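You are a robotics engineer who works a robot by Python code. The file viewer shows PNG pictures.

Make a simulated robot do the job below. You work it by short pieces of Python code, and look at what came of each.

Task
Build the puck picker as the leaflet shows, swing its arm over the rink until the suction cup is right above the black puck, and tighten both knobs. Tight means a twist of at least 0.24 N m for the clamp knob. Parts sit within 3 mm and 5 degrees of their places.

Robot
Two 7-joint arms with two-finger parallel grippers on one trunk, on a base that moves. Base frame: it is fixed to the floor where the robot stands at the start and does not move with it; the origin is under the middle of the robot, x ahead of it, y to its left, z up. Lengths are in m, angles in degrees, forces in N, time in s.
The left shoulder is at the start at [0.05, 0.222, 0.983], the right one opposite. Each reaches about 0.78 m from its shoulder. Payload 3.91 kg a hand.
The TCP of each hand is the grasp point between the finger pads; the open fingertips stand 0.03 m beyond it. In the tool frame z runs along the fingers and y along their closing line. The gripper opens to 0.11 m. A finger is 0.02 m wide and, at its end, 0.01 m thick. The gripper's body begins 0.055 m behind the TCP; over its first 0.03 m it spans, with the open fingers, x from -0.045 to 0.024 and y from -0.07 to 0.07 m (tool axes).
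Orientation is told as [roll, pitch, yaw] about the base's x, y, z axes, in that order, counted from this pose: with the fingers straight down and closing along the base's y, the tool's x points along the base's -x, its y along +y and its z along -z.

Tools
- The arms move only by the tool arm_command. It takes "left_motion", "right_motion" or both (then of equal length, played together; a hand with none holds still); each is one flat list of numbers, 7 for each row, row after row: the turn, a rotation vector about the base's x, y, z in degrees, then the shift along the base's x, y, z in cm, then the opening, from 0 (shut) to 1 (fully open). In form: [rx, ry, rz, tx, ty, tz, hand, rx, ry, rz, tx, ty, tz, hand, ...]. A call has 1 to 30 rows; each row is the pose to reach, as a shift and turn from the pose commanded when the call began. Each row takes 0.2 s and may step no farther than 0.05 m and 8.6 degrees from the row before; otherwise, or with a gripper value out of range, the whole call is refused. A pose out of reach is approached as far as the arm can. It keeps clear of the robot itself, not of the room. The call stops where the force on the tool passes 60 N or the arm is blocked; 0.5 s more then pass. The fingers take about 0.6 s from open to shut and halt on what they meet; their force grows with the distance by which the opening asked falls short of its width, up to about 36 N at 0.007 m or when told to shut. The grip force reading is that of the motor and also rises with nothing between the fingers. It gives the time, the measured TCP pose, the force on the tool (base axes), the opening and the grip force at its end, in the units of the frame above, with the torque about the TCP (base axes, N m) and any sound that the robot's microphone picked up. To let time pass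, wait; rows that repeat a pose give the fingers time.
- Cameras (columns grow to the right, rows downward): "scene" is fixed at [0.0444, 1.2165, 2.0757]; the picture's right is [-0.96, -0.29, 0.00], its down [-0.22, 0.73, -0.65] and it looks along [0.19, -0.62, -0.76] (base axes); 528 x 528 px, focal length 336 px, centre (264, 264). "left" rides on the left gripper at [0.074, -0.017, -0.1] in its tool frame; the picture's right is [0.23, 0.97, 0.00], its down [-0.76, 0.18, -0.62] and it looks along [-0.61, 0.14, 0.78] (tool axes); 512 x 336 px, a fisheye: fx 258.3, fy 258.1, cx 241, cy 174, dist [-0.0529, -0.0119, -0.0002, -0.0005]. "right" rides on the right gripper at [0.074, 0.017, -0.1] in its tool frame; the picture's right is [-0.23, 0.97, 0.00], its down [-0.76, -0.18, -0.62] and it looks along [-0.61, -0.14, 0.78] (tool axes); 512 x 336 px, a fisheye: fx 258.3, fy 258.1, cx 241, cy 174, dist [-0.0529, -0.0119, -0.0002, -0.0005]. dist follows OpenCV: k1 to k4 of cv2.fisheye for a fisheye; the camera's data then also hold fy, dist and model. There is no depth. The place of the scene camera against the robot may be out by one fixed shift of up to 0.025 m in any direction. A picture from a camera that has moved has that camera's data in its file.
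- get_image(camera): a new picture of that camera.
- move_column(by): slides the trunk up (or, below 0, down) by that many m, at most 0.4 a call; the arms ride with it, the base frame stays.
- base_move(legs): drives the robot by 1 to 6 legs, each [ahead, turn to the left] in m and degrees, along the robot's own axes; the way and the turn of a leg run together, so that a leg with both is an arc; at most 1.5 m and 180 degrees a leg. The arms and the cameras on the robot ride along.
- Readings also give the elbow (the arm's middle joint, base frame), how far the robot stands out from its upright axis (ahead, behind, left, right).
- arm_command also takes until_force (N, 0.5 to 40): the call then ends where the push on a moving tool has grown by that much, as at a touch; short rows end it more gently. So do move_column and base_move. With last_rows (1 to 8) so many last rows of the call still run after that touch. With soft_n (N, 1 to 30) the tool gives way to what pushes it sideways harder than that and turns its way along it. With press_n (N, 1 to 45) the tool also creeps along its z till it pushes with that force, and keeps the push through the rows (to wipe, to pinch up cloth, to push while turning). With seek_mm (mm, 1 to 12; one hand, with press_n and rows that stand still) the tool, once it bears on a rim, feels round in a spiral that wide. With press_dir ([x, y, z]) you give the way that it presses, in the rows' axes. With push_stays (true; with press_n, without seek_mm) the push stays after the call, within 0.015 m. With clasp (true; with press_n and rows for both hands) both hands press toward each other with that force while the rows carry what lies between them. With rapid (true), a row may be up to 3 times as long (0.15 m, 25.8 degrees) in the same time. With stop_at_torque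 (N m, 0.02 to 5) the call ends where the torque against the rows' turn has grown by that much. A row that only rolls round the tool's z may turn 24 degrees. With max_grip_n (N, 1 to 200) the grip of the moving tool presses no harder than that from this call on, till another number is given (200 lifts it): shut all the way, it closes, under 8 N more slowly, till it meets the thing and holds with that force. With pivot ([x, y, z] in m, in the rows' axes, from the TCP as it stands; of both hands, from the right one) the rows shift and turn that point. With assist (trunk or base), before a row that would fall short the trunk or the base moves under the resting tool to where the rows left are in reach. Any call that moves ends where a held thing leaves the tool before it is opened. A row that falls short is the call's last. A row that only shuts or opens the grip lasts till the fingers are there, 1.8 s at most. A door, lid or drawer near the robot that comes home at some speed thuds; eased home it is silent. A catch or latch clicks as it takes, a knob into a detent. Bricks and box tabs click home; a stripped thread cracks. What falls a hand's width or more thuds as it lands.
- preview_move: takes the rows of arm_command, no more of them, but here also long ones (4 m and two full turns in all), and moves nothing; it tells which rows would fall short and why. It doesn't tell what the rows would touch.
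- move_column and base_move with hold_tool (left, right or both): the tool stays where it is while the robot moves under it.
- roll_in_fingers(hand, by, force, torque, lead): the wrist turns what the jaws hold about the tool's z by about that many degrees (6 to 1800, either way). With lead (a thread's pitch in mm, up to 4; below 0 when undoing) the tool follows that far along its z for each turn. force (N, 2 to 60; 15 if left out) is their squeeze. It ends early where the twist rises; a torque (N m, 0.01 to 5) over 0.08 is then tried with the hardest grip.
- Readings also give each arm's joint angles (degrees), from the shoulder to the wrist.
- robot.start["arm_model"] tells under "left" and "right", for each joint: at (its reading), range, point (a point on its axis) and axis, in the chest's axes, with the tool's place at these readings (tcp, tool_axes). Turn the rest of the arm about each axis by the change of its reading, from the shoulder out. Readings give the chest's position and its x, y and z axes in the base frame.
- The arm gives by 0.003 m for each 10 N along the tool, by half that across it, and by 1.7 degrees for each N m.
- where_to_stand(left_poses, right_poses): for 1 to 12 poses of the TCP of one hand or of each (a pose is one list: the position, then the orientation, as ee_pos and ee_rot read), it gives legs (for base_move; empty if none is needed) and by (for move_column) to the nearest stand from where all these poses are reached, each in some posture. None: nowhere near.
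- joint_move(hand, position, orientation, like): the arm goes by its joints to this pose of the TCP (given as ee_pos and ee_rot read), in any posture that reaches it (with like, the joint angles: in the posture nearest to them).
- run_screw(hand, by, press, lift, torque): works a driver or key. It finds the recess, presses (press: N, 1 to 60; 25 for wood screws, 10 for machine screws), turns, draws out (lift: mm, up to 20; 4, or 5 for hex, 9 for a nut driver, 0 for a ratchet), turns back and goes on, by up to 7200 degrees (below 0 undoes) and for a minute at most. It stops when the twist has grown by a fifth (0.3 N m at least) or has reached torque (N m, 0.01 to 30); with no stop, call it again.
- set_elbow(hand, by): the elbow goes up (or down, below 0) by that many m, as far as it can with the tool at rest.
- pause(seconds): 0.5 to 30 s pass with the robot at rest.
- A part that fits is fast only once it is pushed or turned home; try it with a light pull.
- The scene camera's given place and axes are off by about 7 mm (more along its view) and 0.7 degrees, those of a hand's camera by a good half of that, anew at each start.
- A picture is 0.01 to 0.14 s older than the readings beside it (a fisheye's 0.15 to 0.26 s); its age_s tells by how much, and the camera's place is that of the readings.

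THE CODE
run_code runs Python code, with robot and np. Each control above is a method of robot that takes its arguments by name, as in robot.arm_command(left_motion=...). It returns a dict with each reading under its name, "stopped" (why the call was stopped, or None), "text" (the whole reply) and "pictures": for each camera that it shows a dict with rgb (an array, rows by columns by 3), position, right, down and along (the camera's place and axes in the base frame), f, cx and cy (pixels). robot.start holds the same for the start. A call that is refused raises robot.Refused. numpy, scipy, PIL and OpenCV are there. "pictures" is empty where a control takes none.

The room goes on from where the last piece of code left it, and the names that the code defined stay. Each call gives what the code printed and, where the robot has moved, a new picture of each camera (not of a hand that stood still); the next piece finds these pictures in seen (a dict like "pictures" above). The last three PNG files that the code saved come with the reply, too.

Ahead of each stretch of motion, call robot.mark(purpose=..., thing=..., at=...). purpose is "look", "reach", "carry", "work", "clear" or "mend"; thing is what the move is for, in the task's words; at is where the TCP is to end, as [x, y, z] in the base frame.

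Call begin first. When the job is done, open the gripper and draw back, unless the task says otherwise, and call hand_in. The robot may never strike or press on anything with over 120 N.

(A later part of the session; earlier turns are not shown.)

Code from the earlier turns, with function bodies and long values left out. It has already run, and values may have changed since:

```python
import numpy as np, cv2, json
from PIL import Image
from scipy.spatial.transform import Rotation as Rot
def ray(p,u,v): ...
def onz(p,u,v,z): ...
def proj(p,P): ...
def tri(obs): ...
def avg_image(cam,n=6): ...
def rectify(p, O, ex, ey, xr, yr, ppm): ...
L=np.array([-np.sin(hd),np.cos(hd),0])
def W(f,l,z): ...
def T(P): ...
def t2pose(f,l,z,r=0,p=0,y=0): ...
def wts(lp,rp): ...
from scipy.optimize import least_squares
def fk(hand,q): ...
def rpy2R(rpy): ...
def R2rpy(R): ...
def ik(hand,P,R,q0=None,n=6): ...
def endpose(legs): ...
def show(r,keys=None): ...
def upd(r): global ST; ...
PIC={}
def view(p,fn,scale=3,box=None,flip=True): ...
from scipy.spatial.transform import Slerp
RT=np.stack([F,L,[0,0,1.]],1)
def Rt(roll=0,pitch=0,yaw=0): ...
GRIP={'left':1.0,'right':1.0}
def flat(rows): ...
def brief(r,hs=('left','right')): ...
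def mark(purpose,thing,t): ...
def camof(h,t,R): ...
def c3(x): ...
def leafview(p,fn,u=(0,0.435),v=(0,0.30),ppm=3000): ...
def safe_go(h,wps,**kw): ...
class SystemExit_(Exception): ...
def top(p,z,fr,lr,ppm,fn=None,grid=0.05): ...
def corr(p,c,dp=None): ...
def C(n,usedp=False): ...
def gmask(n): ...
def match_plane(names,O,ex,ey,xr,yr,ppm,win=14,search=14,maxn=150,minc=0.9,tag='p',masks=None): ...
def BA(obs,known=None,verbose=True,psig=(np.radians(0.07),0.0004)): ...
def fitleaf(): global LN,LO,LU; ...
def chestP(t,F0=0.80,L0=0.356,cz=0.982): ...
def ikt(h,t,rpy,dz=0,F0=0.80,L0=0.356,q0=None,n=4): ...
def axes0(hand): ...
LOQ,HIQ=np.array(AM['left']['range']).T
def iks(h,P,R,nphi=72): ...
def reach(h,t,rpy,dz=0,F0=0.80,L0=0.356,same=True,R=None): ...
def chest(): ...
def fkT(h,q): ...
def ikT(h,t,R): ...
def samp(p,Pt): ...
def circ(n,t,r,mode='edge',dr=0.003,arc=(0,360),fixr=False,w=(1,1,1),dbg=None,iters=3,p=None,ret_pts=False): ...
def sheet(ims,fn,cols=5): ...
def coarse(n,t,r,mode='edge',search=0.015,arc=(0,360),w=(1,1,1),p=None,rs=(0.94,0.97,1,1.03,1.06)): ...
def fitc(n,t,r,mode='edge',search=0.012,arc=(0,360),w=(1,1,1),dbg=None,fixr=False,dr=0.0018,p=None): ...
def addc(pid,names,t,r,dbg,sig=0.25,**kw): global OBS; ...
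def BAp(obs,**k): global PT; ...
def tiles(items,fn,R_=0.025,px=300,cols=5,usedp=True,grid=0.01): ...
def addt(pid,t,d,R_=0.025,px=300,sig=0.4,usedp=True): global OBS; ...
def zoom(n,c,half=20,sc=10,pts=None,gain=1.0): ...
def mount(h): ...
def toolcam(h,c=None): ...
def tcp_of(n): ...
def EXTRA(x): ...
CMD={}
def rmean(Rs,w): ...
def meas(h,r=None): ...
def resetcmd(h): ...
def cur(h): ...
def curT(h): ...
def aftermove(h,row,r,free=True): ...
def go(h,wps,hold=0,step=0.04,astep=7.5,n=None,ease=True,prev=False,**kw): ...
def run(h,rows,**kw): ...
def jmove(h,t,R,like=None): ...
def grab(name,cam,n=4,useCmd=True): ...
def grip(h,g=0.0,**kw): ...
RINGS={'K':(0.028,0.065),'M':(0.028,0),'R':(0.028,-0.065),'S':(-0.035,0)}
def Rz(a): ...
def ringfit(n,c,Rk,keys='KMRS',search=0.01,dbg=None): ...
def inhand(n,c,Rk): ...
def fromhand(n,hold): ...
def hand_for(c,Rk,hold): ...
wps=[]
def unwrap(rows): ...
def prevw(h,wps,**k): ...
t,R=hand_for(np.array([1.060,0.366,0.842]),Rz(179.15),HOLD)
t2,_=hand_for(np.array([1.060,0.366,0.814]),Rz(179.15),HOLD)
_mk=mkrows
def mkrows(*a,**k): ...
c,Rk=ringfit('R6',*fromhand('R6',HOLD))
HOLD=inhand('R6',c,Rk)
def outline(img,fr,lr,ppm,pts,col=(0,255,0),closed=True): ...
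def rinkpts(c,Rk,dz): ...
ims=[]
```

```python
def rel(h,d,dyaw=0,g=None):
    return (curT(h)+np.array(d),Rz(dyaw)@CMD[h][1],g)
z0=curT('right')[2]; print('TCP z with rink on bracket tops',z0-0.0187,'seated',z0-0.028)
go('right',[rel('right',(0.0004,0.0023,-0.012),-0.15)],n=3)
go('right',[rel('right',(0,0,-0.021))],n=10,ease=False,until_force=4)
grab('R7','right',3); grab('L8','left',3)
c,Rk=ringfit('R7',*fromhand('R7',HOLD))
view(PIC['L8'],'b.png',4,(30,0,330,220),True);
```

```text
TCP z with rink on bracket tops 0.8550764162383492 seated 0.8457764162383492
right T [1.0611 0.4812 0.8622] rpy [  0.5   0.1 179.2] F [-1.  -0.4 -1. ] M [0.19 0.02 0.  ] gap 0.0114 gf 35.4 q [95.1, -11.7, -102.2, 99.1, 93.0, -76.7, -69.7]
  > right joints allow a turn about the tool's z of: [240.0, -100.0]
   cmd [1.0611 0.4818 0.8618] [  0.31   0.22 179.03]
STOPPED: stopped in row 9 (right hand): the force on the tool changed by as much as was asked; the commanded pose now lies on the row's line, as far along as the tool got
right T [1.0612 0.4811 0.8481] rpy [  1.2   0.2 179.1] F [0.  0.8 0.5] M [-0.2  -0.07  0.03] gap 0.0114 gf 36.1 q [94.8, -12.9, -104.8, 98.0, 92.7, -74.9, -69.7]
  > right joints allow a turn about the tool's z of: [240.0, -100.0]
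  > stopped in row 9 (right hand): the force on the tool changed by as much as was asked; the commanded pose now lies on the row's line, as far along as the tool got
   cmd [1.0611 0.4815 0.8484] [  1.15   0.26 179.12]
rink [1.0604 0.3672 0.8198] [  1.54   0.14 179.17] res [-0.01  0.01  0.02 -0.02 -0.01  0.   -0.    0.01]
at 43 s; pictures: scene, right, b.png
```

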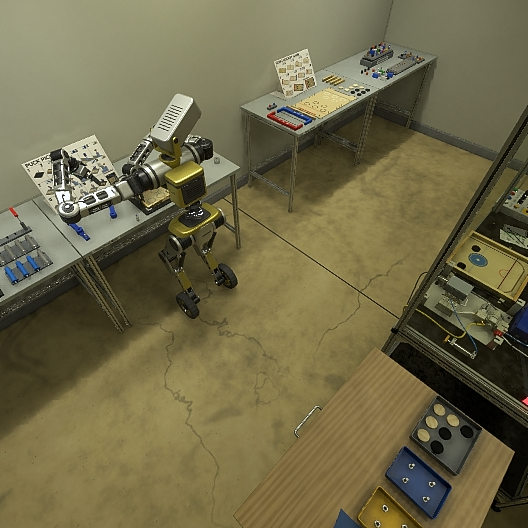

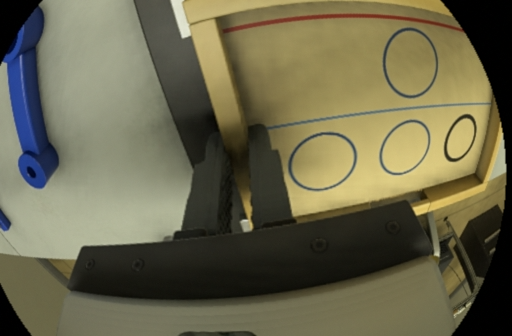

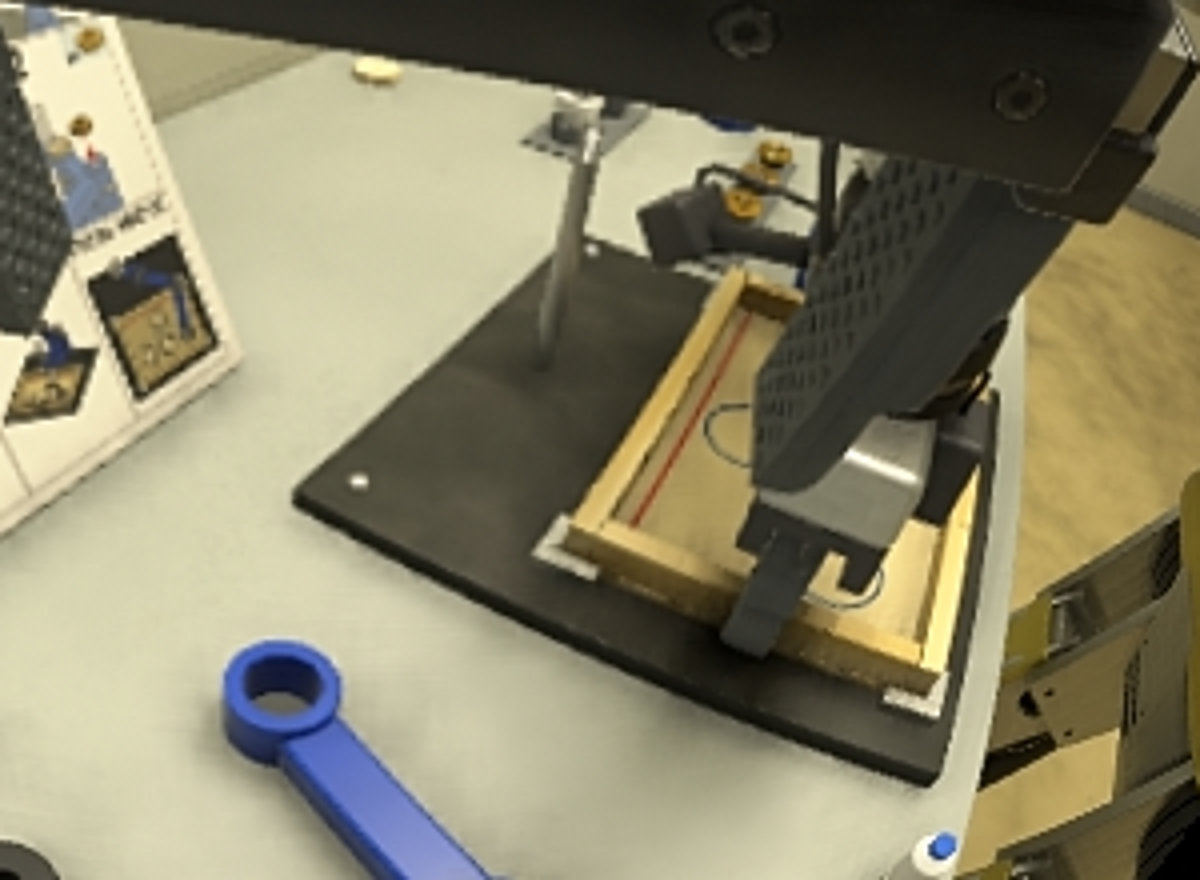

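```python
CMD['right'][1]=Rt(0.31,0.22,179.03)
go('right',[rel('right',(0,0.0006,0),-0.45)],n=3,hold=2,ease=False)
grab('R7','right',3)
c,Rk=ringfit('R7',c,Rk)
```

```text
right T [1.0614 0.4826 0.8474] rpy [  0.2   0.3 178.7] F [-2.1 -0.2 -2.4] M [0.24 0.04 0.02] gap 0.0114 gf 35.4 q [94.6, -12.4, -104.8, 98.6, 92.0, -74.0, -69.1]
  > right joints allow a turn about the tool's z of: [240.0, -100.0]
   cmd [1.0614 0.4824 0.848 ] [  0.24   0.27 178.63]
rink [1.0601 0.3689 0.817 ] [  0.57   0.19 178.75] res [-0.01  0.01  0.02 -0.01 -0.01  0.   -0.    0.01]
at 44 s; pictures: scene
```

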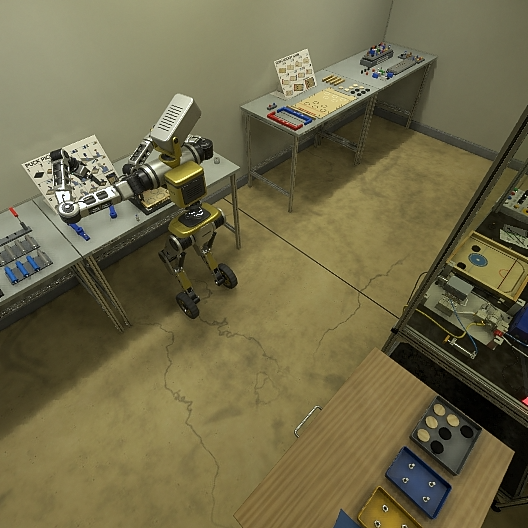

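```python
go('right',[rel('right',(0,0,-0.008),0.1)],n=5,ease=False,until_force=4)
grab('R7','right',3)
c,Rk=ringfit('R7',c,Rk)
# the pucks, for the next reach
D=[]
addc('pA',['R0','R1','L0'],(1.325,-0.125,0.808),0.02,D,mode='in',w=(1,0.3,-1),search=0.015)
addc('pB',['R1'],(1.495,0.055,0.808),0.02,D,mode='in',w=(1,0.3,-1),search=0.015)
addc('pK',['R2','R3','R5','L0'],(1.452,-0.083,0.805),0.02,D,mode='out',search=0.02)
sheet(D,'a.png')
```

```text
STOPPED: stopped in row 2 (right hand): the force on the tool changed by as much as was asked; the commanded pose now lies on the row's line, as far along as the tool got
right T [1.0615 0.4825 0.8473] rpy [  0.1   0.2 178.7] F [ 0.1 -0.2 -1.5] M [ 0.2  -0.03 -0.02] gap 0.0113 gf 35.5 q [94.5, -12.3, -104.8, 98.5, 92.0, -74.0, -69.1]
  > right joints allow a turn about the tool's z of: [240.0, -100.0]
  > stopped in row 2 (right hand): the force on the tool changed by as much as was asked; the commanded pose now lies on the row's line, as far along as the tool got
   cmd [1.0618 0.4827 0.8473] [  0.1    0.25 178.66]
rink [1.0603 0.369  0.8153] [ -0.12   0.05 178.73] res [-0.01  0.    0.01 -0.01 -0.01  0.   -0.    0.  ]
pA R0 [ 1.3206 -0.1255  0.808 ] r 0.0202 res 0.0001
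pA R1 [ 1.3199 -0.1268  0.808 ] r 0.0199 res 0.0001
pA L0 [ 1.3214 -0.1252  0.808 ] r 0.0203 res 0.0002
pB R1 [1.4957 0.0544 0.808 ] r 0.0201 res 0.0001
pK R2 [ 1.452  -0.0852  0.805 ] r 0.0233 res 0.0002
pK R3 [ 1.4445 -0.0746  0.805 ] r 0.0197 res 0.0002
pK R5 [ 1.4515 -0.0865  0.805 ] r 0.0225 res 0.0003
pK L0 [ 1.4506 -0.0827  0.805 ] r 0.0231 res 0.0003
at 45 s; pictures: scene, a.png
```

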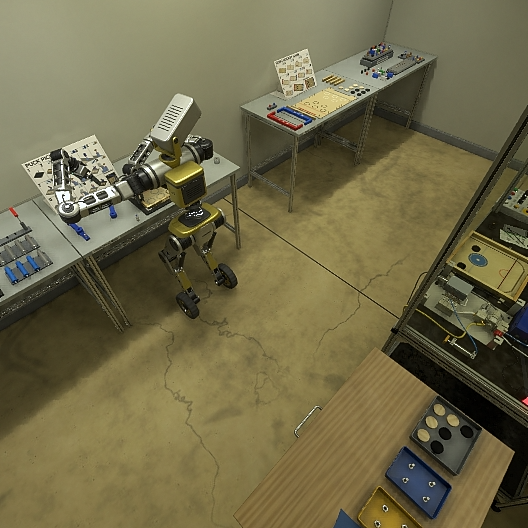

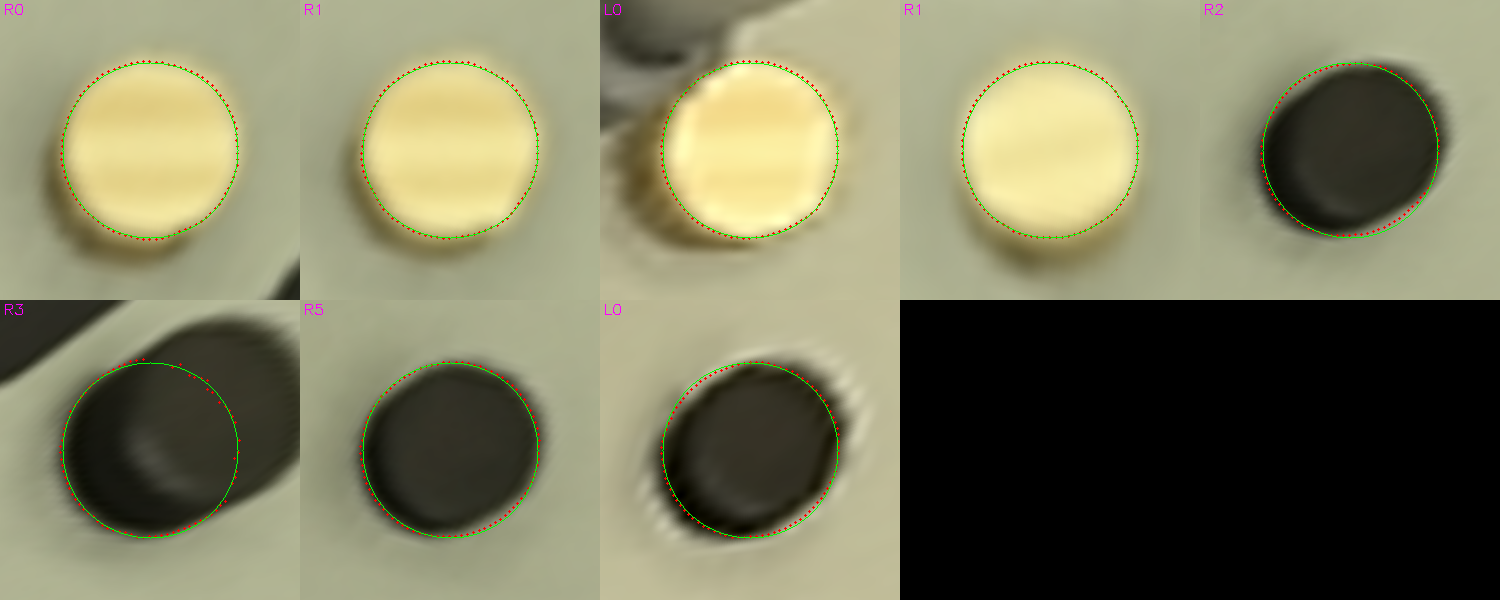

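```python
RINK=(c.copy(),Rk.copy()); SPOT={k:c+Rk@np.array([*v,0]) for k,v in RINGS.items()}; print(SPOT)
def pose(t,R): return [float(x) for x in RT@np.array(t)]+[float(x) for x in R2rpy(R)]
for le in(0,-10,-18):
    print('lean',le); wts(None,[pose((1.452,-0.085,0.83),Rt(0,le,-20)),pose((1.4957,0.0544,0.83),Rt(0,le,-10))])
print(ST['robot x, y, heading'],T(ST['chest position']))
view(PIC['L8'],'a.png',5,(0,0,130,260),True)
S2=avg_image('scene',4);Image.fromarray(S2['rgb'][90:330,110:270]).resize((800,1200),Image.LANCZOS).save('b.png')
tiles([(n,(1.314,-0.023,z)) for z in (0.935,0.95,0.965) for n in('R1','R5')],'c.png',R_=0.04,cols=6)
```

```text
{'K': array([1.0308, 0.3047, 0.8151]), 'M': array([1.0323, 0.3696, 0.8153]), 'R': array([1.0337, 0.4346, 0.8154]), 'S': array([1.0952, 0.3682, 0.8153])}
lean 0
legs: [[0.0, 71.6], [-0.2372, 0.0], [0.0, -11.6]]
by: -0.1
lean -10
legs: [[0.0, 71.6], [-0.2372, 0.0], [0.0, -11.6]]
by: -0.1
lean -18
legs: [[0.0, 71.6], [-0.2372, 0.0], [0.0, -11.6]]
by: -0.1
[0.8805, -0.0429, -27.6] [0.8001 0.3571 1.0993]
at 45 s; pictures: scene, a.png, b.png, c.png
```

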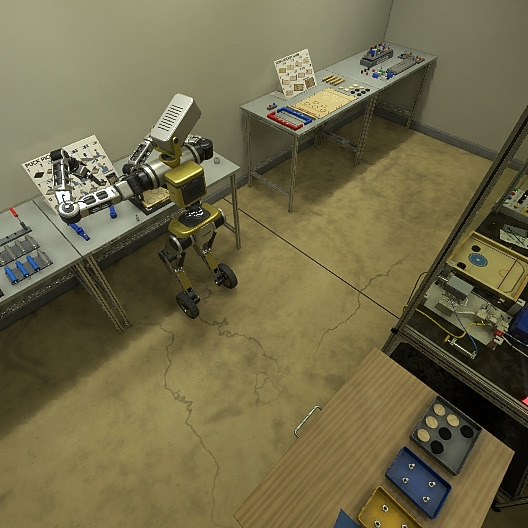

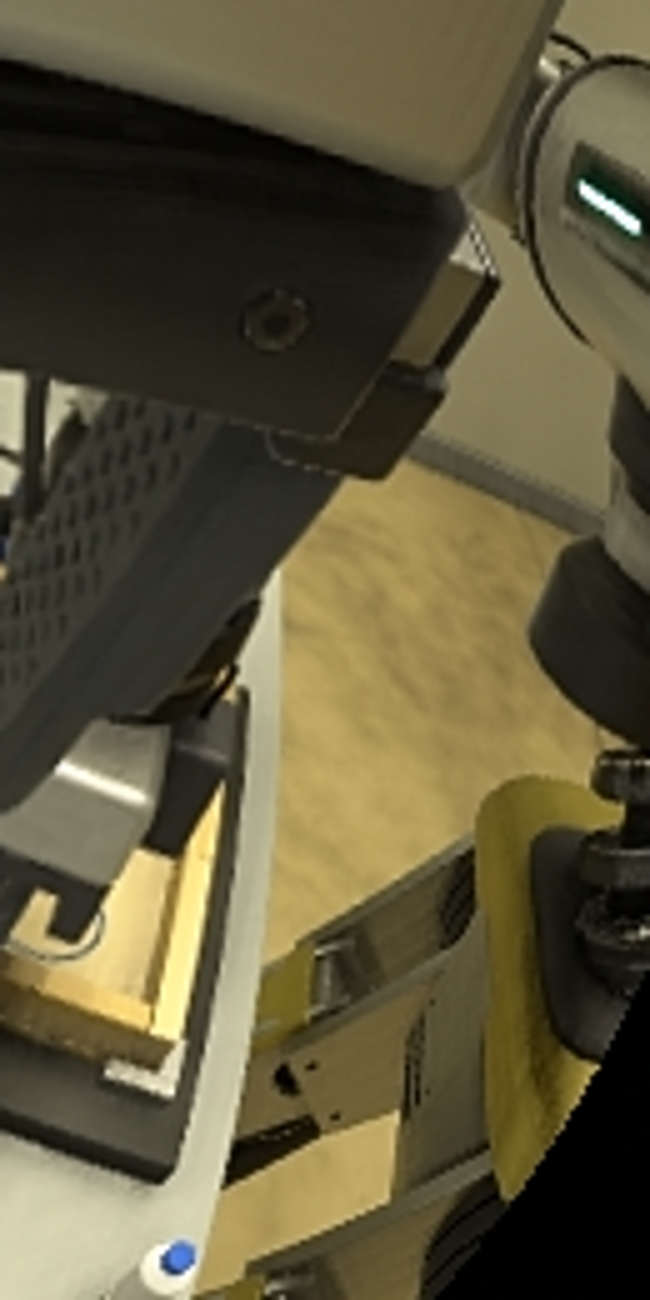

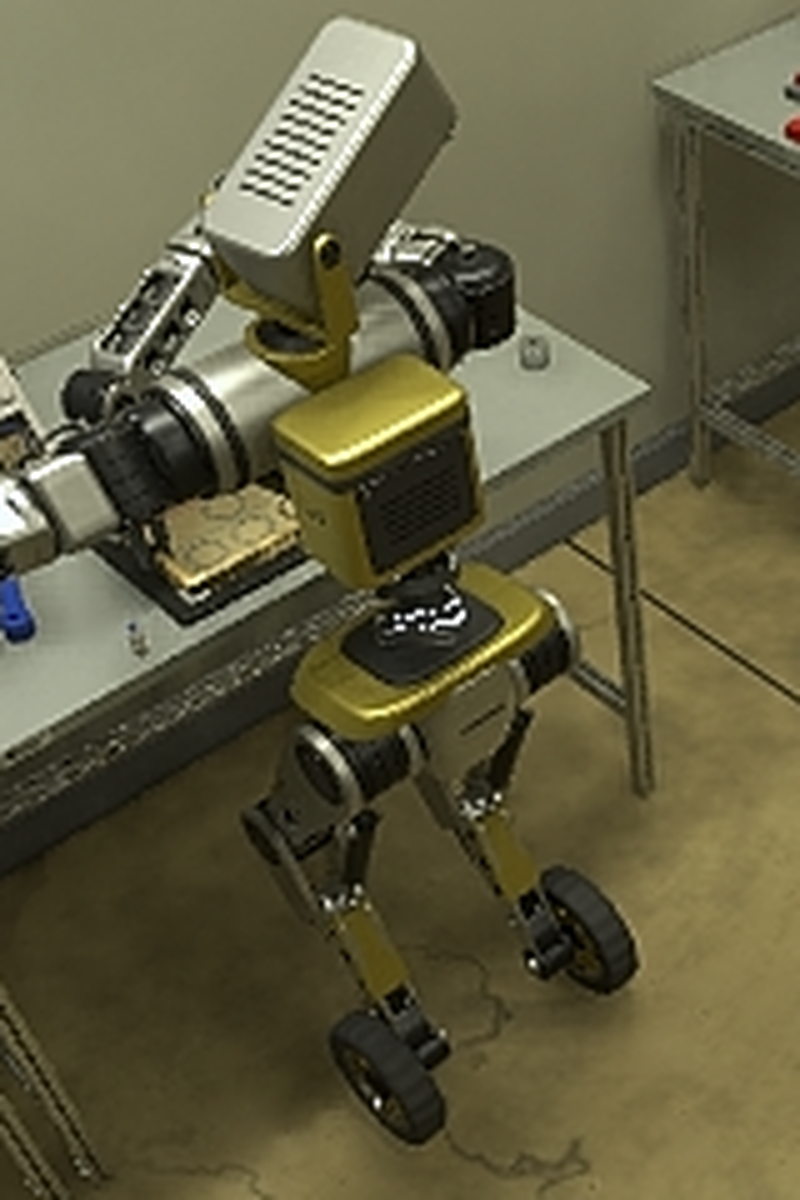

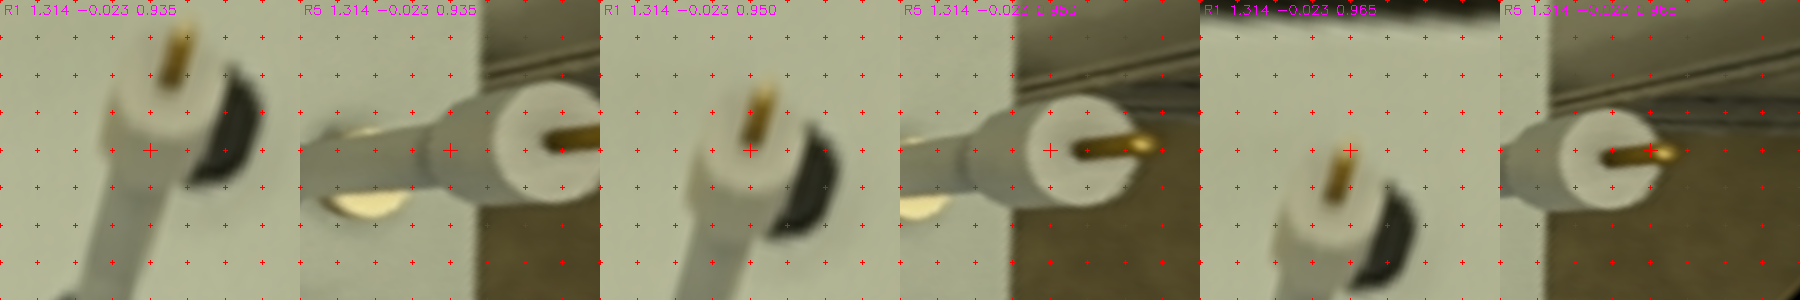

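```python
p=C('L8')
def onl(p,u,v,l):
    d=ray(p,u,v);o=p['position'];return T(o+d*(l-o@L)/(d@L))
for nm,(x,y),ls in [('pelvis far corner',(480,800),(0.2,0.23)),('pelvis near corner',(505,1190),(0.48,0.51)),('far thigh',(300,950),(0.19,0.22)),('far thigh',(460,850),(0.19,0.22)),('near thigh',(250,1265),(0.5,0.53)),('near thigh',(480,1160),(0.5,0.53)),('belly',(533,630),(0.36,0.40))]:
    print(nm,[onl(p,130-x/5,260-y/5,l).round(3) for l in ls])
def segd(P,a,b):
    t=np.clip((P-a)@(b-a)/((b-a)@(b-a)),0,1); return np.linalg.norm(P-a-t[:,None]*(b-a),axis=1)
def vline(f,l,z0,z1,r): return np.c_[np.full(20,f),np.full(20,l),np.linspace(z0,z1,20),np.full(20,r)]
OBST={'quill':np.vstack([vline(1.313,-0.0235,0.8,0.945,0.014),vline(1.313,-0.0235,0.945,0.966,0.003)]),'post':vline(1.207,0.362,0.81,0.935,0.006)}
def boxd(P,lo,hi): return np.linalg.norm(np.maximum(np.maximum(np.array(lo)-P,P-np.array(hi)),0),axis=1)
def handclear(h,t,R,gap=0.06,obst=None):
    A=RT.T@R; out={}; s=1 if h=='left' else -1
    for k,O in (obst or OBST).items():
        P=(O[:,:3]-t)@A
        d=dict(body=boxd(P,(-0.045,-0.07,-0.09),(0.024,0.07,-0.055)),upper=boxd(P,(-0.05,-0.05,-0.23),(0.045,0.05,-0.09)),cam=segd(P,np.array([0.083,-0.019*s,-0.11]),np.array([0.03,0,-0.125]))-0.026,
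               fing=np.minimum(boxd(P,(-0.012,gap/2,-0.055),(0.012,gap/2+0.018,0.03)),boxd(P,(-0.012,-gap/2-0.018,-0.055),(0.012,-gap/2,0.03))))
        m={a:float((v-O[:,3]).min()) for a,v in d.items()}; a=min(m,key=m.get); out[k]=(a,round(m[a],3))
    return out
def postures(h,t,R,F0=None,cz=None,top=1):
    c0=T(ST['chest position']); c0=np.array([c0[0] if F0 is None else F0,c0[1],c0[2] if cz is None else cz]); A=RT.T@chest()[1]
    q,el=iks(h,A.T@(np.array(t)-c0),A.T@RT.T@R); k=(q[:,5]<0)&(q[:,1]<100)&(q[:,2]<20); q=q[k];el=el[k]
    if not len(q): return None
    mg=np.minimum(q-LOQ,HIQ-q).min(1); i=mg.argmax(); E=c0+A@el[i]; Wr=np.array(t)-0.19*(RT.T@R)[:,2]
    cl={k:round(float((segd(O[:,:3],E,Wr)-O[:,3]).min()-0.04),3) for k,O in OBST.items()}
    return dict(margin=round(mg[i]),n=len(q),q=q[i].round().astype(int).tolist(),elbow=E.round(2).tolist(),fore=cl)
for t,rp,F0 in [((1.44,-0.088,0.826),(0,-38,20),0.80),((1.44,-0.088,0.826),(0,-33,10),0.80),((1.45,-0.085,0.83),(0,-12,15),0.87),((1.485,0.055,0.828),(0,-27,-5),0.80),((1.32,-0.126,0.829),(0,0,20),0.80),((1.32,-0.126,0.829),(0,0,45),0.80)]:
    print(t,rp,F0,postures('right',t,Rt(*rp),F0),handclear('right',np.array(t),Rt(*rp)))
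for k in 'KMRS':
  for le in(0,-27,-35):
    print(k,le,[(y,(postures('right',SPOT[k]+[0,0,0.03],Rt(0,le,y)) or {}).get('margin')) for y in(0,30,60,90,120,150)])
```

```text
pelvis far corner [array([0.781, 0.2  , 0.788]), array([0.797, 0.23 , 0.805])]
pelvis near corner [array([0.788, 0.48 , 0.798]), array([0.818, 0.51 , 0.83 ])]
far thigh [array([0.83 , 0.19 , 0.648]), array([0.843, 0.22 , 0.671])]
far thigh [array([0.769, 0.19 , 0.749]), array([0.785, 0.22 , 0.767])]
near thigh [array([0.888, 0.5  , 0.747]), array([0.909, 0.53 , 0.786])]
near thigh [array([0.836, 0.5  , 0.831]), array([0.863, 0.53 , 0.862])]
belly [array([0.884, 0.36 , 0.95 ]), array([0.904, 0.4  , 0.966])]
(1.44, -0.088, 0.826) (0, -38, 20) 0.8 {'margin': 39, 'n': 28, 'q': [53, 31, -3, 41, 47, -68, -45], 'elbow': [1.06, -0.02, 0.96], 'fore': {'quill': 0.04, 'post': 0.361}} {'quill': ('body', 0.027), 'post': ('body', 0.427)}
(1.44, -0.088, 0.826) (0, -33, 10) 0.8 {'margin': 42, 'n': 29, 'q': [53, 28, -2, 44, 35, -71, -30], 'elbow': [1.07, -0.01, 0.96], 'fore': {'quill': 0.023, 'post': 0.349}} {'quill': ('upper', 0.022), 'post': ('body', 0.416)}
(1.45, -0.085, 0.83) (0, -12, 15) 0.87 {'margin': 46, 'n': 29, 'q': [82, 48, -94, 48, 96, -68, -16], 'elbow': [1.13, -0.07, 1.07], 'fore': {'quill': 0.051, 'post': 0.412}} {'quill': ('cam', 0.037), 'post': ('body', 0.426)}
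(1.485, 0.055, 0.828) (0, -27, -5) 0.8 {'margin': 37, 'n': 32, 'q': [85, 26, -105, 39, 90, -50, 23], 'elbow': [1.12, 0.02, 1.07], 'fore': {'quill': 0.047, 'post': 0.293}} {'quill': ('upper', 0.051), 'post': ('upper', 0.286)}
(1.32, -0.126, 0.829) (0, 0, 20) 0.8 {'margin': 39, 'n': 28, 'q': [87, 53, -105, 52, 99, -76, -23], 'elbow': [1.04, -0.09, 1.09], 'fore': {'quill': 0.072, 'post': 0.44}} {'quill': ('body', 0.015), 'post': ('body', 0.422)}
(1.32, -0.126, 0.829) (0, 0, 45) 0.8 {'margin': 39, 'n': 28, 'q': [87, 53, -105, 52, 99, -76, -48], 'elbow': [1.04, -0.09, 1.09], 'fore': {'quill': 0.072, 'post': 0.44}} {'quill': ('body', 0.01), 'post': ('body', 0.412)}
K 0 [(0, 8), (30, 8), (60, 8), (90, 8), (120, 8), (150, 8)]
K -27 [(0, None), (30, None), (60, None), (90, None), (120, 9), (150, 17)]
K -35 [(0, None), (30, None), (60, None), (90, None), (120, 10), (150, 21)]
M 0 [(0, 19), (30, 19), (60, 19), (90, 19), (120, 19), (150, 19)]
M -27 [(0, 11), (30, 4), (60, 2), (90, 7), (120, 15), (150, 25)]
M -35 [(0, 10), (30, 1), (60, None), (90, 5), (120, 16), (150, 28)]
R 0 [(0, 21), (30, 21), (60, 21), (90, 21), (120, 21), (150, 21)]
R -27 [(0, 11), (30, 16), (60, 13), (90, 17), (120, 25), (150, 32)]
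R -35 [(0, 6), (30, 13), (60, 9), (90, 14), (120, 25), (150, 35)]
S 0 [(0, 28), (30, 28), (60, 28), (90, 28), (120, 28), (150, 28)]
S -27 [(0, 17), (30, 11), (60, 11), (90, 18), (120, 27), (150, 38)]
S -35 [(0, 15), (30, 8), (60, 8), (90, 16), (120, 28), (150, 41)]
at 45 s; pictures: none, as the robot has not moved
```

```python
OBST.update(col=vline(1.091,0.16,0.8,0.85,0.016),foot=vline(1.222,-0.107,0.8,0.825,0.027),cw=vline(1.072,-0.108,0.8,0.832,0.02),bush=vline(1.314,0.0575,0.8,0.838,0.018))
def spline(wps,h,k=6):
    """round the corners of a way (positions only)"""
    P=[curT(h)]+[np.array(w[0],float) for w in wps]; out=[]
    Rs=[CMD[h][1]];Gs=[GRIP[h]]
    for w in wps: Rs.append(w[1] if w[1] is not None else Rs[-1]);Gs.append(w[2] if len(w)>2 and w[2] is not None else Gs[-1])
    def ip(i,s): return (P[i]+(P[i+1]-P[i])*s,Slerp([0,1],Rot.from_matrix([Rs[i],Rs[i+1]]))(s).as_matrix(),Gs[i]+(Gs[i+1]-Gs[i])*s)
    for i in range(1,len(P)-1):
        a=np.linalg.norm(P[i]-P[i-1]);b=np.linalg.norm(P[i+1]-P[i]); d=min(0.04,0.4*a,0.4*b)
        if d<0.002: out.append((P[i],Rs[i],Gs[i])); continue
        A=ip(i-1,1-d/a);B=ip(i,d/b)
        for s in np.linspace(0,1,k):
            R1=Slerp([0,1],Rot.from_matrix([A[1],Rs[i]]))(s);R2=Slerp([0,1],Rot.from_matrix([Rs[i],B[1]]))(s)
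            out.append(((1-s)**2*A[0]+2*s*(1-s)*P[i]+s*s*B[0],Slerp([0,1],Rot.concatenate([R1,R2]))(s).as_matrix(),(1-s)**2*A[2]+2*s*(1-s)*Gs[i]+s*s*B[2]))
    return out+[(P[-1],Rs[-1],Gs[-1])]
def check(h,wps,skip=(),held=None):
    rows=mkrows(h,wps,step=0.01,astep=3,ease=False); p0,r0=cur(h); best={}
    ob={k:v for k,v in OBST.items() if k not in skip}
    for r in rows:
        t=T(p0+np.array(r[3:6])/100);R=Rot.from_rotvec(r[:3],degrees=True).as_matrix()@r0
        c=handclear(h,t,R,max(r[6]*0.11,held[0]*2 if held else 0),ob)
        if held:
            A=RT.T@R
            for k,O in ob.items():
                d=float((boxd((O[:,:3]-t)@A,(-held[0],-held[0],0),(held[0],held[0],held[1]))-O[:,3]).min())
                if d<c[k][1]: c[k]=('held',round(d,3))
        for k,v in c.items():
            if k not in best or v[1]<best[k][1]: best[k]=v+(t.round(2).tolist(),)
    best={k:v for k,v in best.items() if v[1]<0.05}; print('clearance',best); return min([v[1] for v in best.values()]+[1])
def travel(h,wps,skip=(),held=None,minc=0.012,dry=False,**kw):
    w=spline(wps,h)
    if check(h,w,skip,held)<minc and not dry: raise SystemExit_('clearance')
    if dry: return prevw(h,w)
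    kw.setdefault('step',0.042);kw.setdefault('astep',7.8)
    return safe_go(h,w,**kw)
tA=np.array([1.3206,-0.1258,0.8305]);RA=Rt(0,0,90)
t=curT('right')
way=[(t+[0,0,0.06],None,0.3),((1.09,0.2,0.95),Rt(0,0,130),0.55),((1.2,-0.11,0.93),RA,0.55),(tA+[0,-0.003,0.075],RA,0.55),(tA+[0,0,0.012],RA,0.55)]
GRIP['right']=0.25; travel('right',way,dry=True); GRIP['right']=0
```

```text
clearance {'quill': ('upper', 0.038, [1.32, -0.13, 0.84]), 'foot': ('fing', 0.024, [1.32, -0.13, 0.86])}
11 every row is in reach
at 45 s; pictures: scene
```

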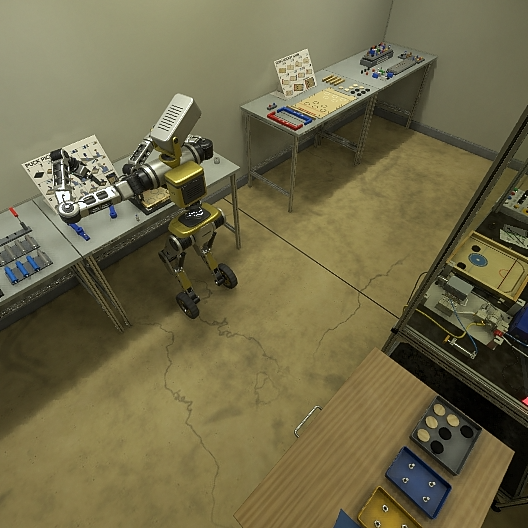

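```python
mark('clear','rink',t+[0,0,0.06])
grip('right',0.25)
mark('reach','light puck',tA)
travel('right',way)
grab('R8','right',3); grab('L9','left',3)
D=[];o=fitc('R8',(1.3206,-0.1258,0.808),0.02,'in',w=(1,0.3,-1),dbg=D);print(o);sheet(D,'a.png')
view(PIC['L9'],'b.png',4,(30,0,330,220),True);
```

```text
right T [1.0611 0.4827 0.847 ] rpy [  0.5   0.3 178.7] F [-0.8  0.6  0.2] M [0.02 0.02 0.  ] gap 0.0274 gf 0.0 q [94.5, -12.5, -104.8, 98.4, 92.1, -74.2, -69.1]
  > right joints allow a turn about the tool's z of: [240.0, -100.0]
   cmd [1.0614 0.4829 0.8472] [  0.26   0.27 178.67]
clearance {'quill': ('upper', 0.038, [1.32, -0.13, 0.84]), 'foot': ('fing', 0.024, [1.32, -0.13, 0.86])}
right T [ 1.3193 -0.1265  0.843 ] rpy [ 0.1 -0.1 90.1] F [-0.5  0.1 -0.4] M [-0.    0.02 -0.01] gap 0.0606 gf 0.0 q [89.9, 53.1, -107.1, 51.8, 100.8, -76.7, -93.1]
  > right joints allow a turn about the tool's z of: [270.0, -80.0]
   cmd [ 1.3203 -0.1259  0.8426] [ 0.02 -0.02 90.04]
{'c': array([ 1.3216, -0.1245,  0.808 ]), 'r': np.float64(0.02036278307723901), 'res': np.float64(0.00012555977690212328), 'uv': array([238.2016, 140.8348]), 'n': 'R8', 'cam': array([ 1.3027, -0.2023,  0.9409])}
at 50 s; pictures: scene, right, a.png, b.png
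```

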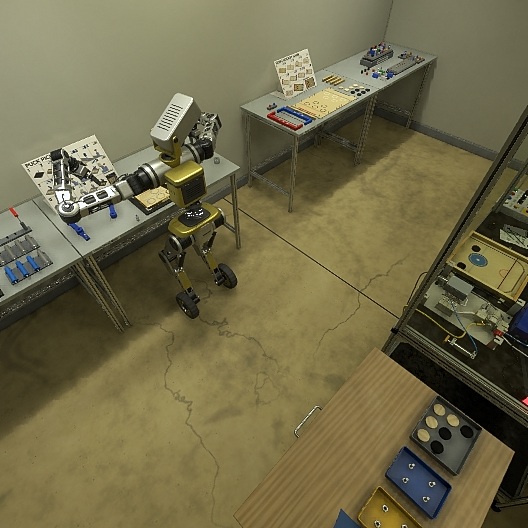

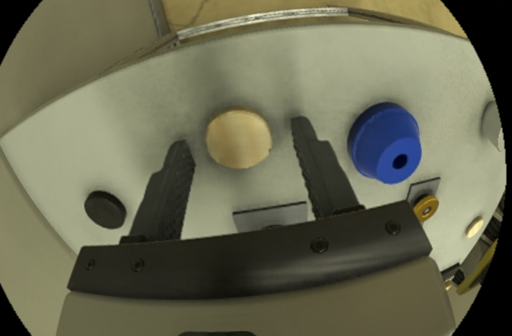

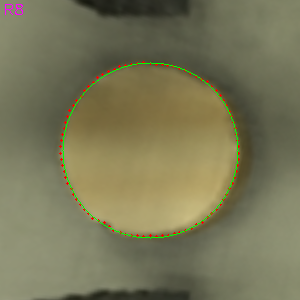

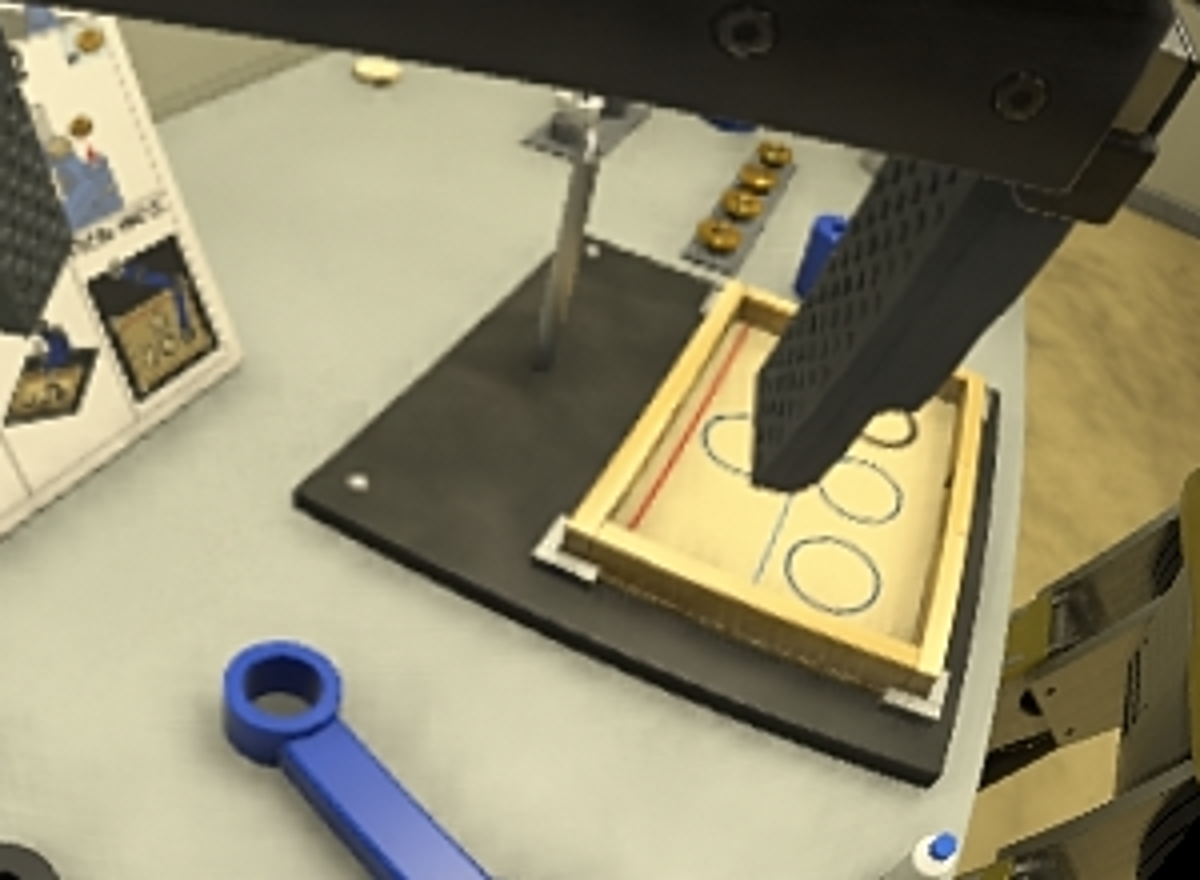

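```python
go('right',[((1.3214,-0.1255,0.8315),RA,0.47)],n=3)
grip('right',0)
grab('R9','right',3)
D=[];o=fitc('R9',(1.3214,-0.1255,0.810),0.02,'in',w=(1,0.3,-1),search=0.004,arc=[(30,150),(210,330)],dbg=D);print(o)
def part_in_hand(n,c): return (RT.T@PIC[n]['R']).T@(np.array(c)-PIC[n]['tcp'])
def part_at(n,hp): return PIC[n]['tcp']+(RT.T@PIC[n]['R'])@hp
def tcp_for(c,R,hp): return np.array(c)-(RT.T@R)@hp
HP=part_in_hand('R9',o['c']);print(HP)
tp=tcp_for(SPOT['R']+[0,0,0.012],RA,HP); print(tp)
mark('carry','light puck',tp)
travel('right',[(curT('right')+[0,0,0.07],None,0),((1.2,-0.05,0.935),None,0),((1.06,0.25,0.935),None,0),(tp+[0,0,0.06],None,0),(tp+[0,0,0.008],None,0)],held=(0.02,0.035))
grab('R10','right',3)
view(PIC['R10'],'b.png',3,(0,0,512,260),False);sheet(D,'a.png')
```

```text
right T [ 1.3213 -0.126   0.8302] rpy [ 0.1 -0.1 90.1] F [ 0.6 -0.6 -0.7] M [ 0.    0.01 -0.01] gap 0.0512 gf 0.1 q [88.2, 52.1, -106.7, 50.2, 101.1, -75.6, -93.8]
  > right joints allow a turn about the tool's z of: [270.0, -80.0]
   cmd [ 1.3216 -0.1254  0.8313] [ 0.03 -0.02 90.04]
right T [ 1.3211 -0.1261  0.8299] rpy [ 0.1 -0.1 90.1] F [-0.5  0.2 -0.5] M [0.   0.   0.03] gap 0.0394 gf 36.0 q [88.2, 52.1, -106.7, 50.2, 101.1, -75.6, -93.8]
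  > right joints allow a turn about the tool's z of: [270.0, -80.0]
   cmd [ 1.3218 -0.1254  0.831 ] [ 0.04 -0.03 90.07]
{'c': array([ 1.3221, -0.126 ,  0.81  ]), 'r': np.float64(0.020077396063033843), 'res': np.float64(7.914323007556304e-05), 'uv': array([239.9766, 150.1636]), 'n': 'R9', 'cam': array([ 1.3049, -0.2016,  0.9288])}
[ 0.0007 -0.      0.0205]
[1.0337 0.4353 0.8479]
clearance {'quill': ('body', 0.011, [1.24, -0.08, 0.92]), 'col': ('held', 0.034, [1.11, 0.14, 0.94]), 'foot': ('fing', 0.034, [1.28, -0.1, 0.91])}
Traceback (most recent call last):
  File "code53", line 12, in <module>
    travel('right',[(curT('right')+[0,0,0.07],None,0),((1.2,-0.05,0.935),None,0),((1.06,0.25,0.935),None,0),(tp+[0,0,0.06],None,0),(tp+[0,0,0.008],None,0)],held=(0.02,0.035))
    ~~~~~~^^^^^^^^^^^^^^^^^^^^^^^^^^^^^^^^^^^^^^^^^^^^^^^^^^^^^^^^^^^^^^^^^^^^^^^^^^^^^^^^^^^^^^^^^^^^^^^^^^^^^^^^^^^^^^^^^^^^^^^^^^^^^^^^^^^^^^^^^^^^^^^^^^^^^^^^^^^^^^^^^^^^
  File "code51", line 33, in travel
    if check(h,w,skip,held)<minc and not dry: raise SystemExit_('clearance')
                                              ^^^^^^^^^^^^^^^^^^^^^^^^^^^^^^
SystemExit_: clearance
at 52 s; pictures: scene, right
```

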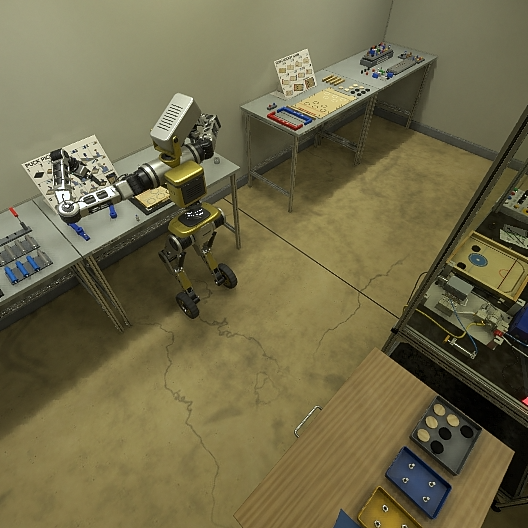

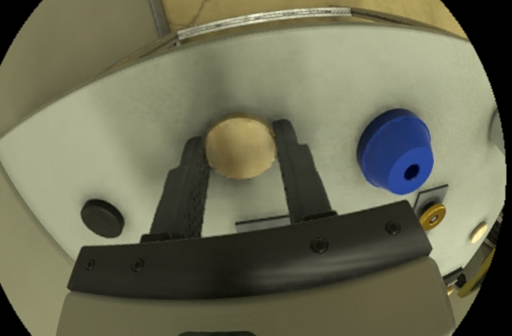

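```python
travel('right',[(curT('right')+[-0.005,0,0.08],None,0),((1.17,-0.08,0.935),None,0),((1.06,0.25,0.935),None,0),(tp+[0,0,0.06],None,0),(tp+[0,0,0.008],None,0)],held=(0.02,0.035))
grab('R10','right',3)
view(PIC['R10'],'b.png',3,(0,0,512,260),False)
```

```text
clearance {'quill': ('body', 0.032, [1.23, -0.1, 0.92]), 'col': ('held', 0.034, [1.1, 0.13, 0.94]), 'foot': ('fing', 0.033, [1.32, -0.13, 0.86])}
right T [1.0324 0.4344 0.8545] rpy [ 0.1 -0.1 90.1] F [ 0.  -0.1  0. ] M [-0.02 -0.01 -0.01] gap 0.0394 gf 35.2 q [98.5, -6.0, -106.1, 112.9, 91.4, -71.0, 26.9]
  > right joints allow a turn about the tool's z of: [140.0, -190.0]
   cmd [1.0335 0.4353 0.8558] [ 0.05 -0.04 90.07]
at 57 s; pictures: scene, right, b.png
```

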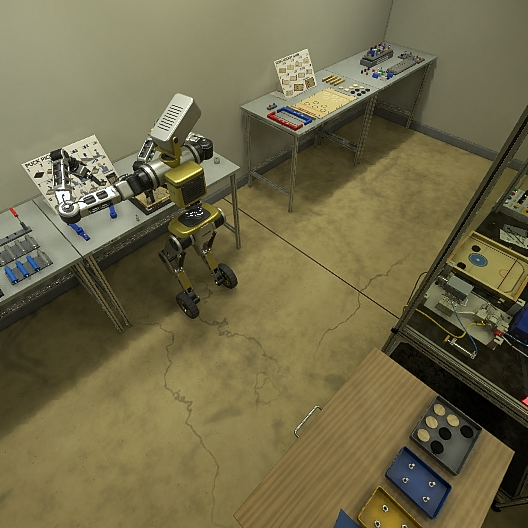

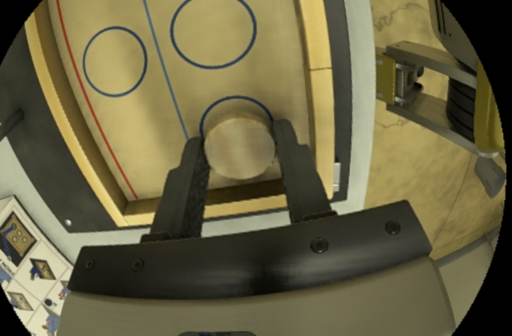

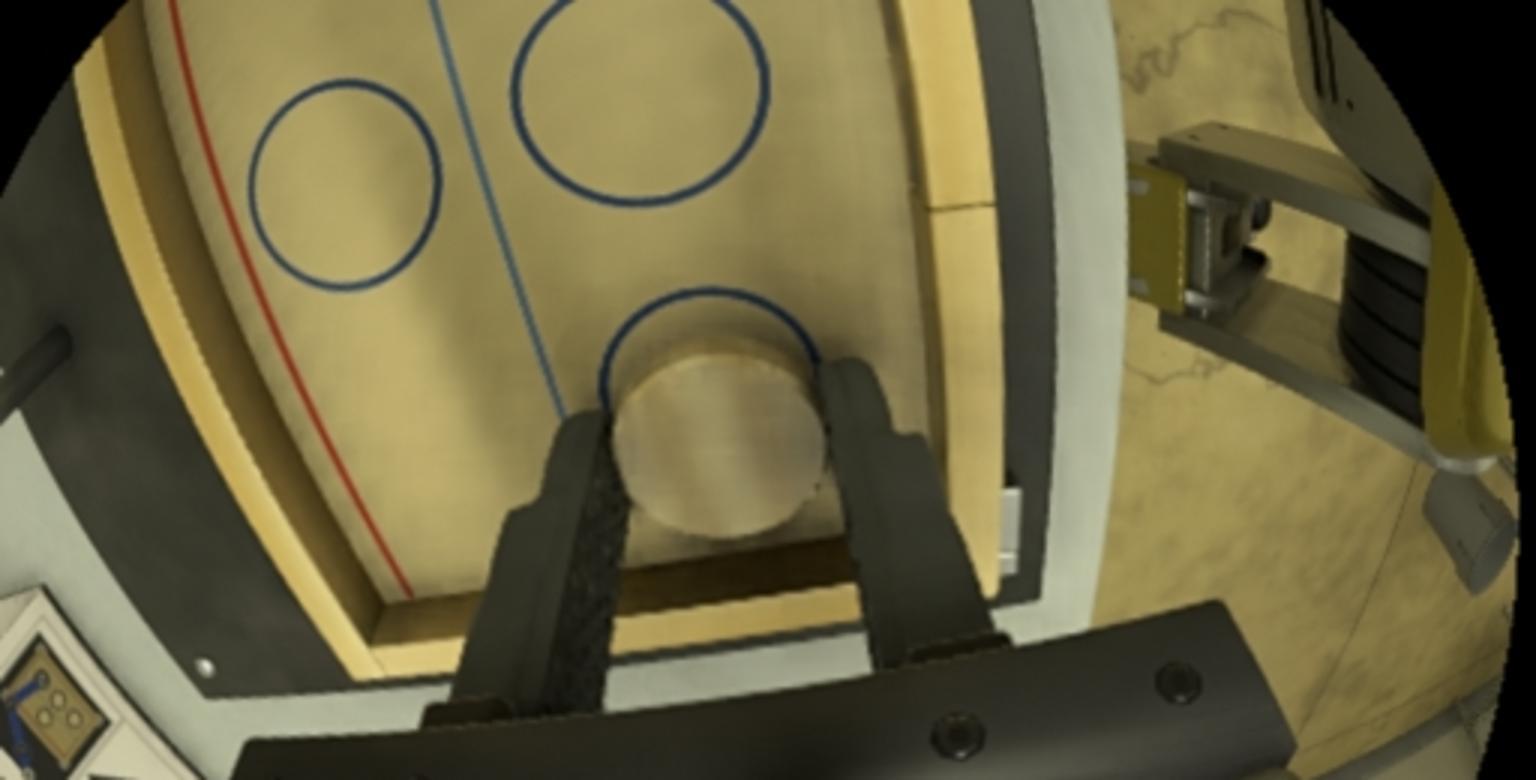

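```python
def byr(o,r): return o['cam']+(o['c']-o['cam'])*r/o['r']
def rinkloc(n,arcs,dbg=None):
    """shift of the rink as seen in picture n against SPOT"""
    p=C(n);uv=[];X=[]
    for k,a in arcs.items():
        o=fitc(n,SPOT[k],0.0215 if k=='K' else 0.0226,'dark',0.005,arc=a,dbg=dbg); uv.append(o['uv']);X.append(SPOT[k]); print(' ',k,(o['c']-SPOT[k]).round(4),'r %.4f'%o['r'],'by r',(byr(o,0.0215 if k=='K' else 0.0226)-SPOT[k]).round(4))
    X=np.array(X);uv=np.array(uv);m=X.mean(0)
    g=lambda x,X:(X-m)@Rz(x[3]).T+m+x[:3]
    o=least_squares(lambda x:np.r_[(proj(p,g(x,X)@RT.T)-uv).ravel()/0.2,x[3]/0.3,x[2]/0.002],np.zeros(4))
    print('  shift',o.x.round(4)); return {k:g(o.x,v[None])[0] for k,v in SPOT.items()}
D=[];SP=rinkloc('R10',{'S':(0,360),'M':(-30,210),'R':(190,350)},D)
pk=part_at('R10',HP);o=fitc('R10',pk,0.02,'edge',search=0,arc=[(40,140),(220,320)],dbg=D);print(pk,o['c'],o['r']);sheet(D,'a.png')
d=SP['R']+[0,0,0.012]-pk;print(d)
```

```text
S [-0.0001 -0.0006  0.    ] r 0.0221 by r [ 0.0017 -0.0004 -0.003 ]
  M [ 0.001  -0.0007  0.    ] r 0.0221 by r [ 0.0014 -0.0005 -0.003 ]
  R [ 0.0011 -0.0021  0.    ] r 0.0221 by r [ 0.0015 -0.0004 -0.0033]
  shift [ 0.0014 -0.0005 -0.0028  0.0392]
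[1.0332 0.4347 0.835 ] [1.0333 0.4348 0.835 ] 0.020103251086816702
[ 0.0019 -0.0006 -0.0104]
at 57 s; pictures: a.png
```

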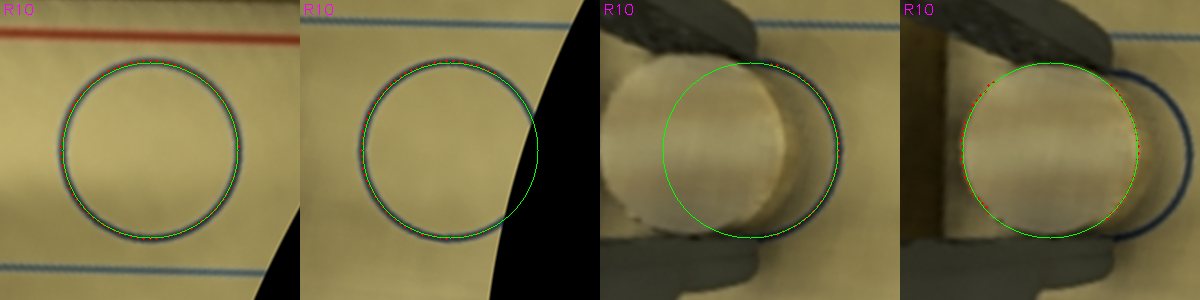

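```python
def setdown(h,d,over=0.004,f=3.0):
    d=np.array(d); a=curT(h)+[d[0],d[1],d[2]*0.4]; b=curT(h)+d-[0,0,over]
    Rc=CMD[h][1]
    r=go(h,[(a,None,None),(b,None,None)],n=max(3,int(np.ceil(np.linalg.norm(b-curT(h))/0.003))),ease=False,until_force=f)
    if r.get('stopped'): CMD[h][1]=rmean([Rc,CMD[h][1]],[0.7,0.3])
    return r
SPOT=SP
setdown('right',d)
mark('clear','light puck',curT('right')+[0,0,0.06])
grip('right',0.44)
grab('R11','right',3)
D=[];SP=rinkloc('R11',{'S':(0,360),'M':(0,180),'R':(200,340)},D)
o=fitc('R11',SP['R']+[0,0,0.012],0.02,'edge',search=0.003,arc=[(40,140),(220,320)],dbg=D);print('puck - ring',byr(o,0.02005)-SP['R'],o['r']);sheet(D,'a.png')
```

```text
STOPPED: stopped in row 5 (right hand): the force on the tool changed by as much as was asked; the commanded pose now lies on the row's line, as far along as the tool got
right T [1.0348 0.4342 0.8463] rpy [ 0.1 -0.1 90.1] F [0.9 0.  1.5] M [-0.03 -0.04  0.04] gap 0.0394 gf 36.4 q [97.6, -6.0, -107.3, 112.5, 90.2, -70.4, 26.7]
  > right joints allow a turn about the tool's z of: [140.0, -190.0]
  > stopped in row 5 (right hand): the force on the tool changed by as much as was asked; the commanded pose now lies on the row's line, as far along as the tool got
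   cmd [1.0353 0.4346 0.8466] [ 0.09 -0.06 90.14]
right T [1.0347 0.4335 0.8456] rpy [ 0.1 -0.1 90.1] F [ 0.1 -0.8  0.2] M [-0.01  0.   -0.02] gap 0.0486 gf 0.0 q [97.6, -5.9, -107.3, 112.8, 90.1, -70.3, 26.9]
  > right joints allow a turn about the tool's z of: [140.0, -190.0]
   cmd [1.0352 0.4344 0.8465] [ 0.07 -0.07 90.12]
  S [0.001  0.0011 0.    ] r 0.0229 by r [-0.      0.0009  0.0018]
  M [-0.     0.001  0.   ] r 0.0229 by r [-0.0003  0.0009  0.0019]
  R [0.     0.0018 0.    ] r 0.0228 by r [-0.0001  0.0012  0.0011]
  shift [-0.0002  0.0009  0.0018  0.0624]
puck - ring [ 0.0009 -0.0007  0.0113] 0.019926387508596665
at 59 s; pictures: scene, right, a.png
```

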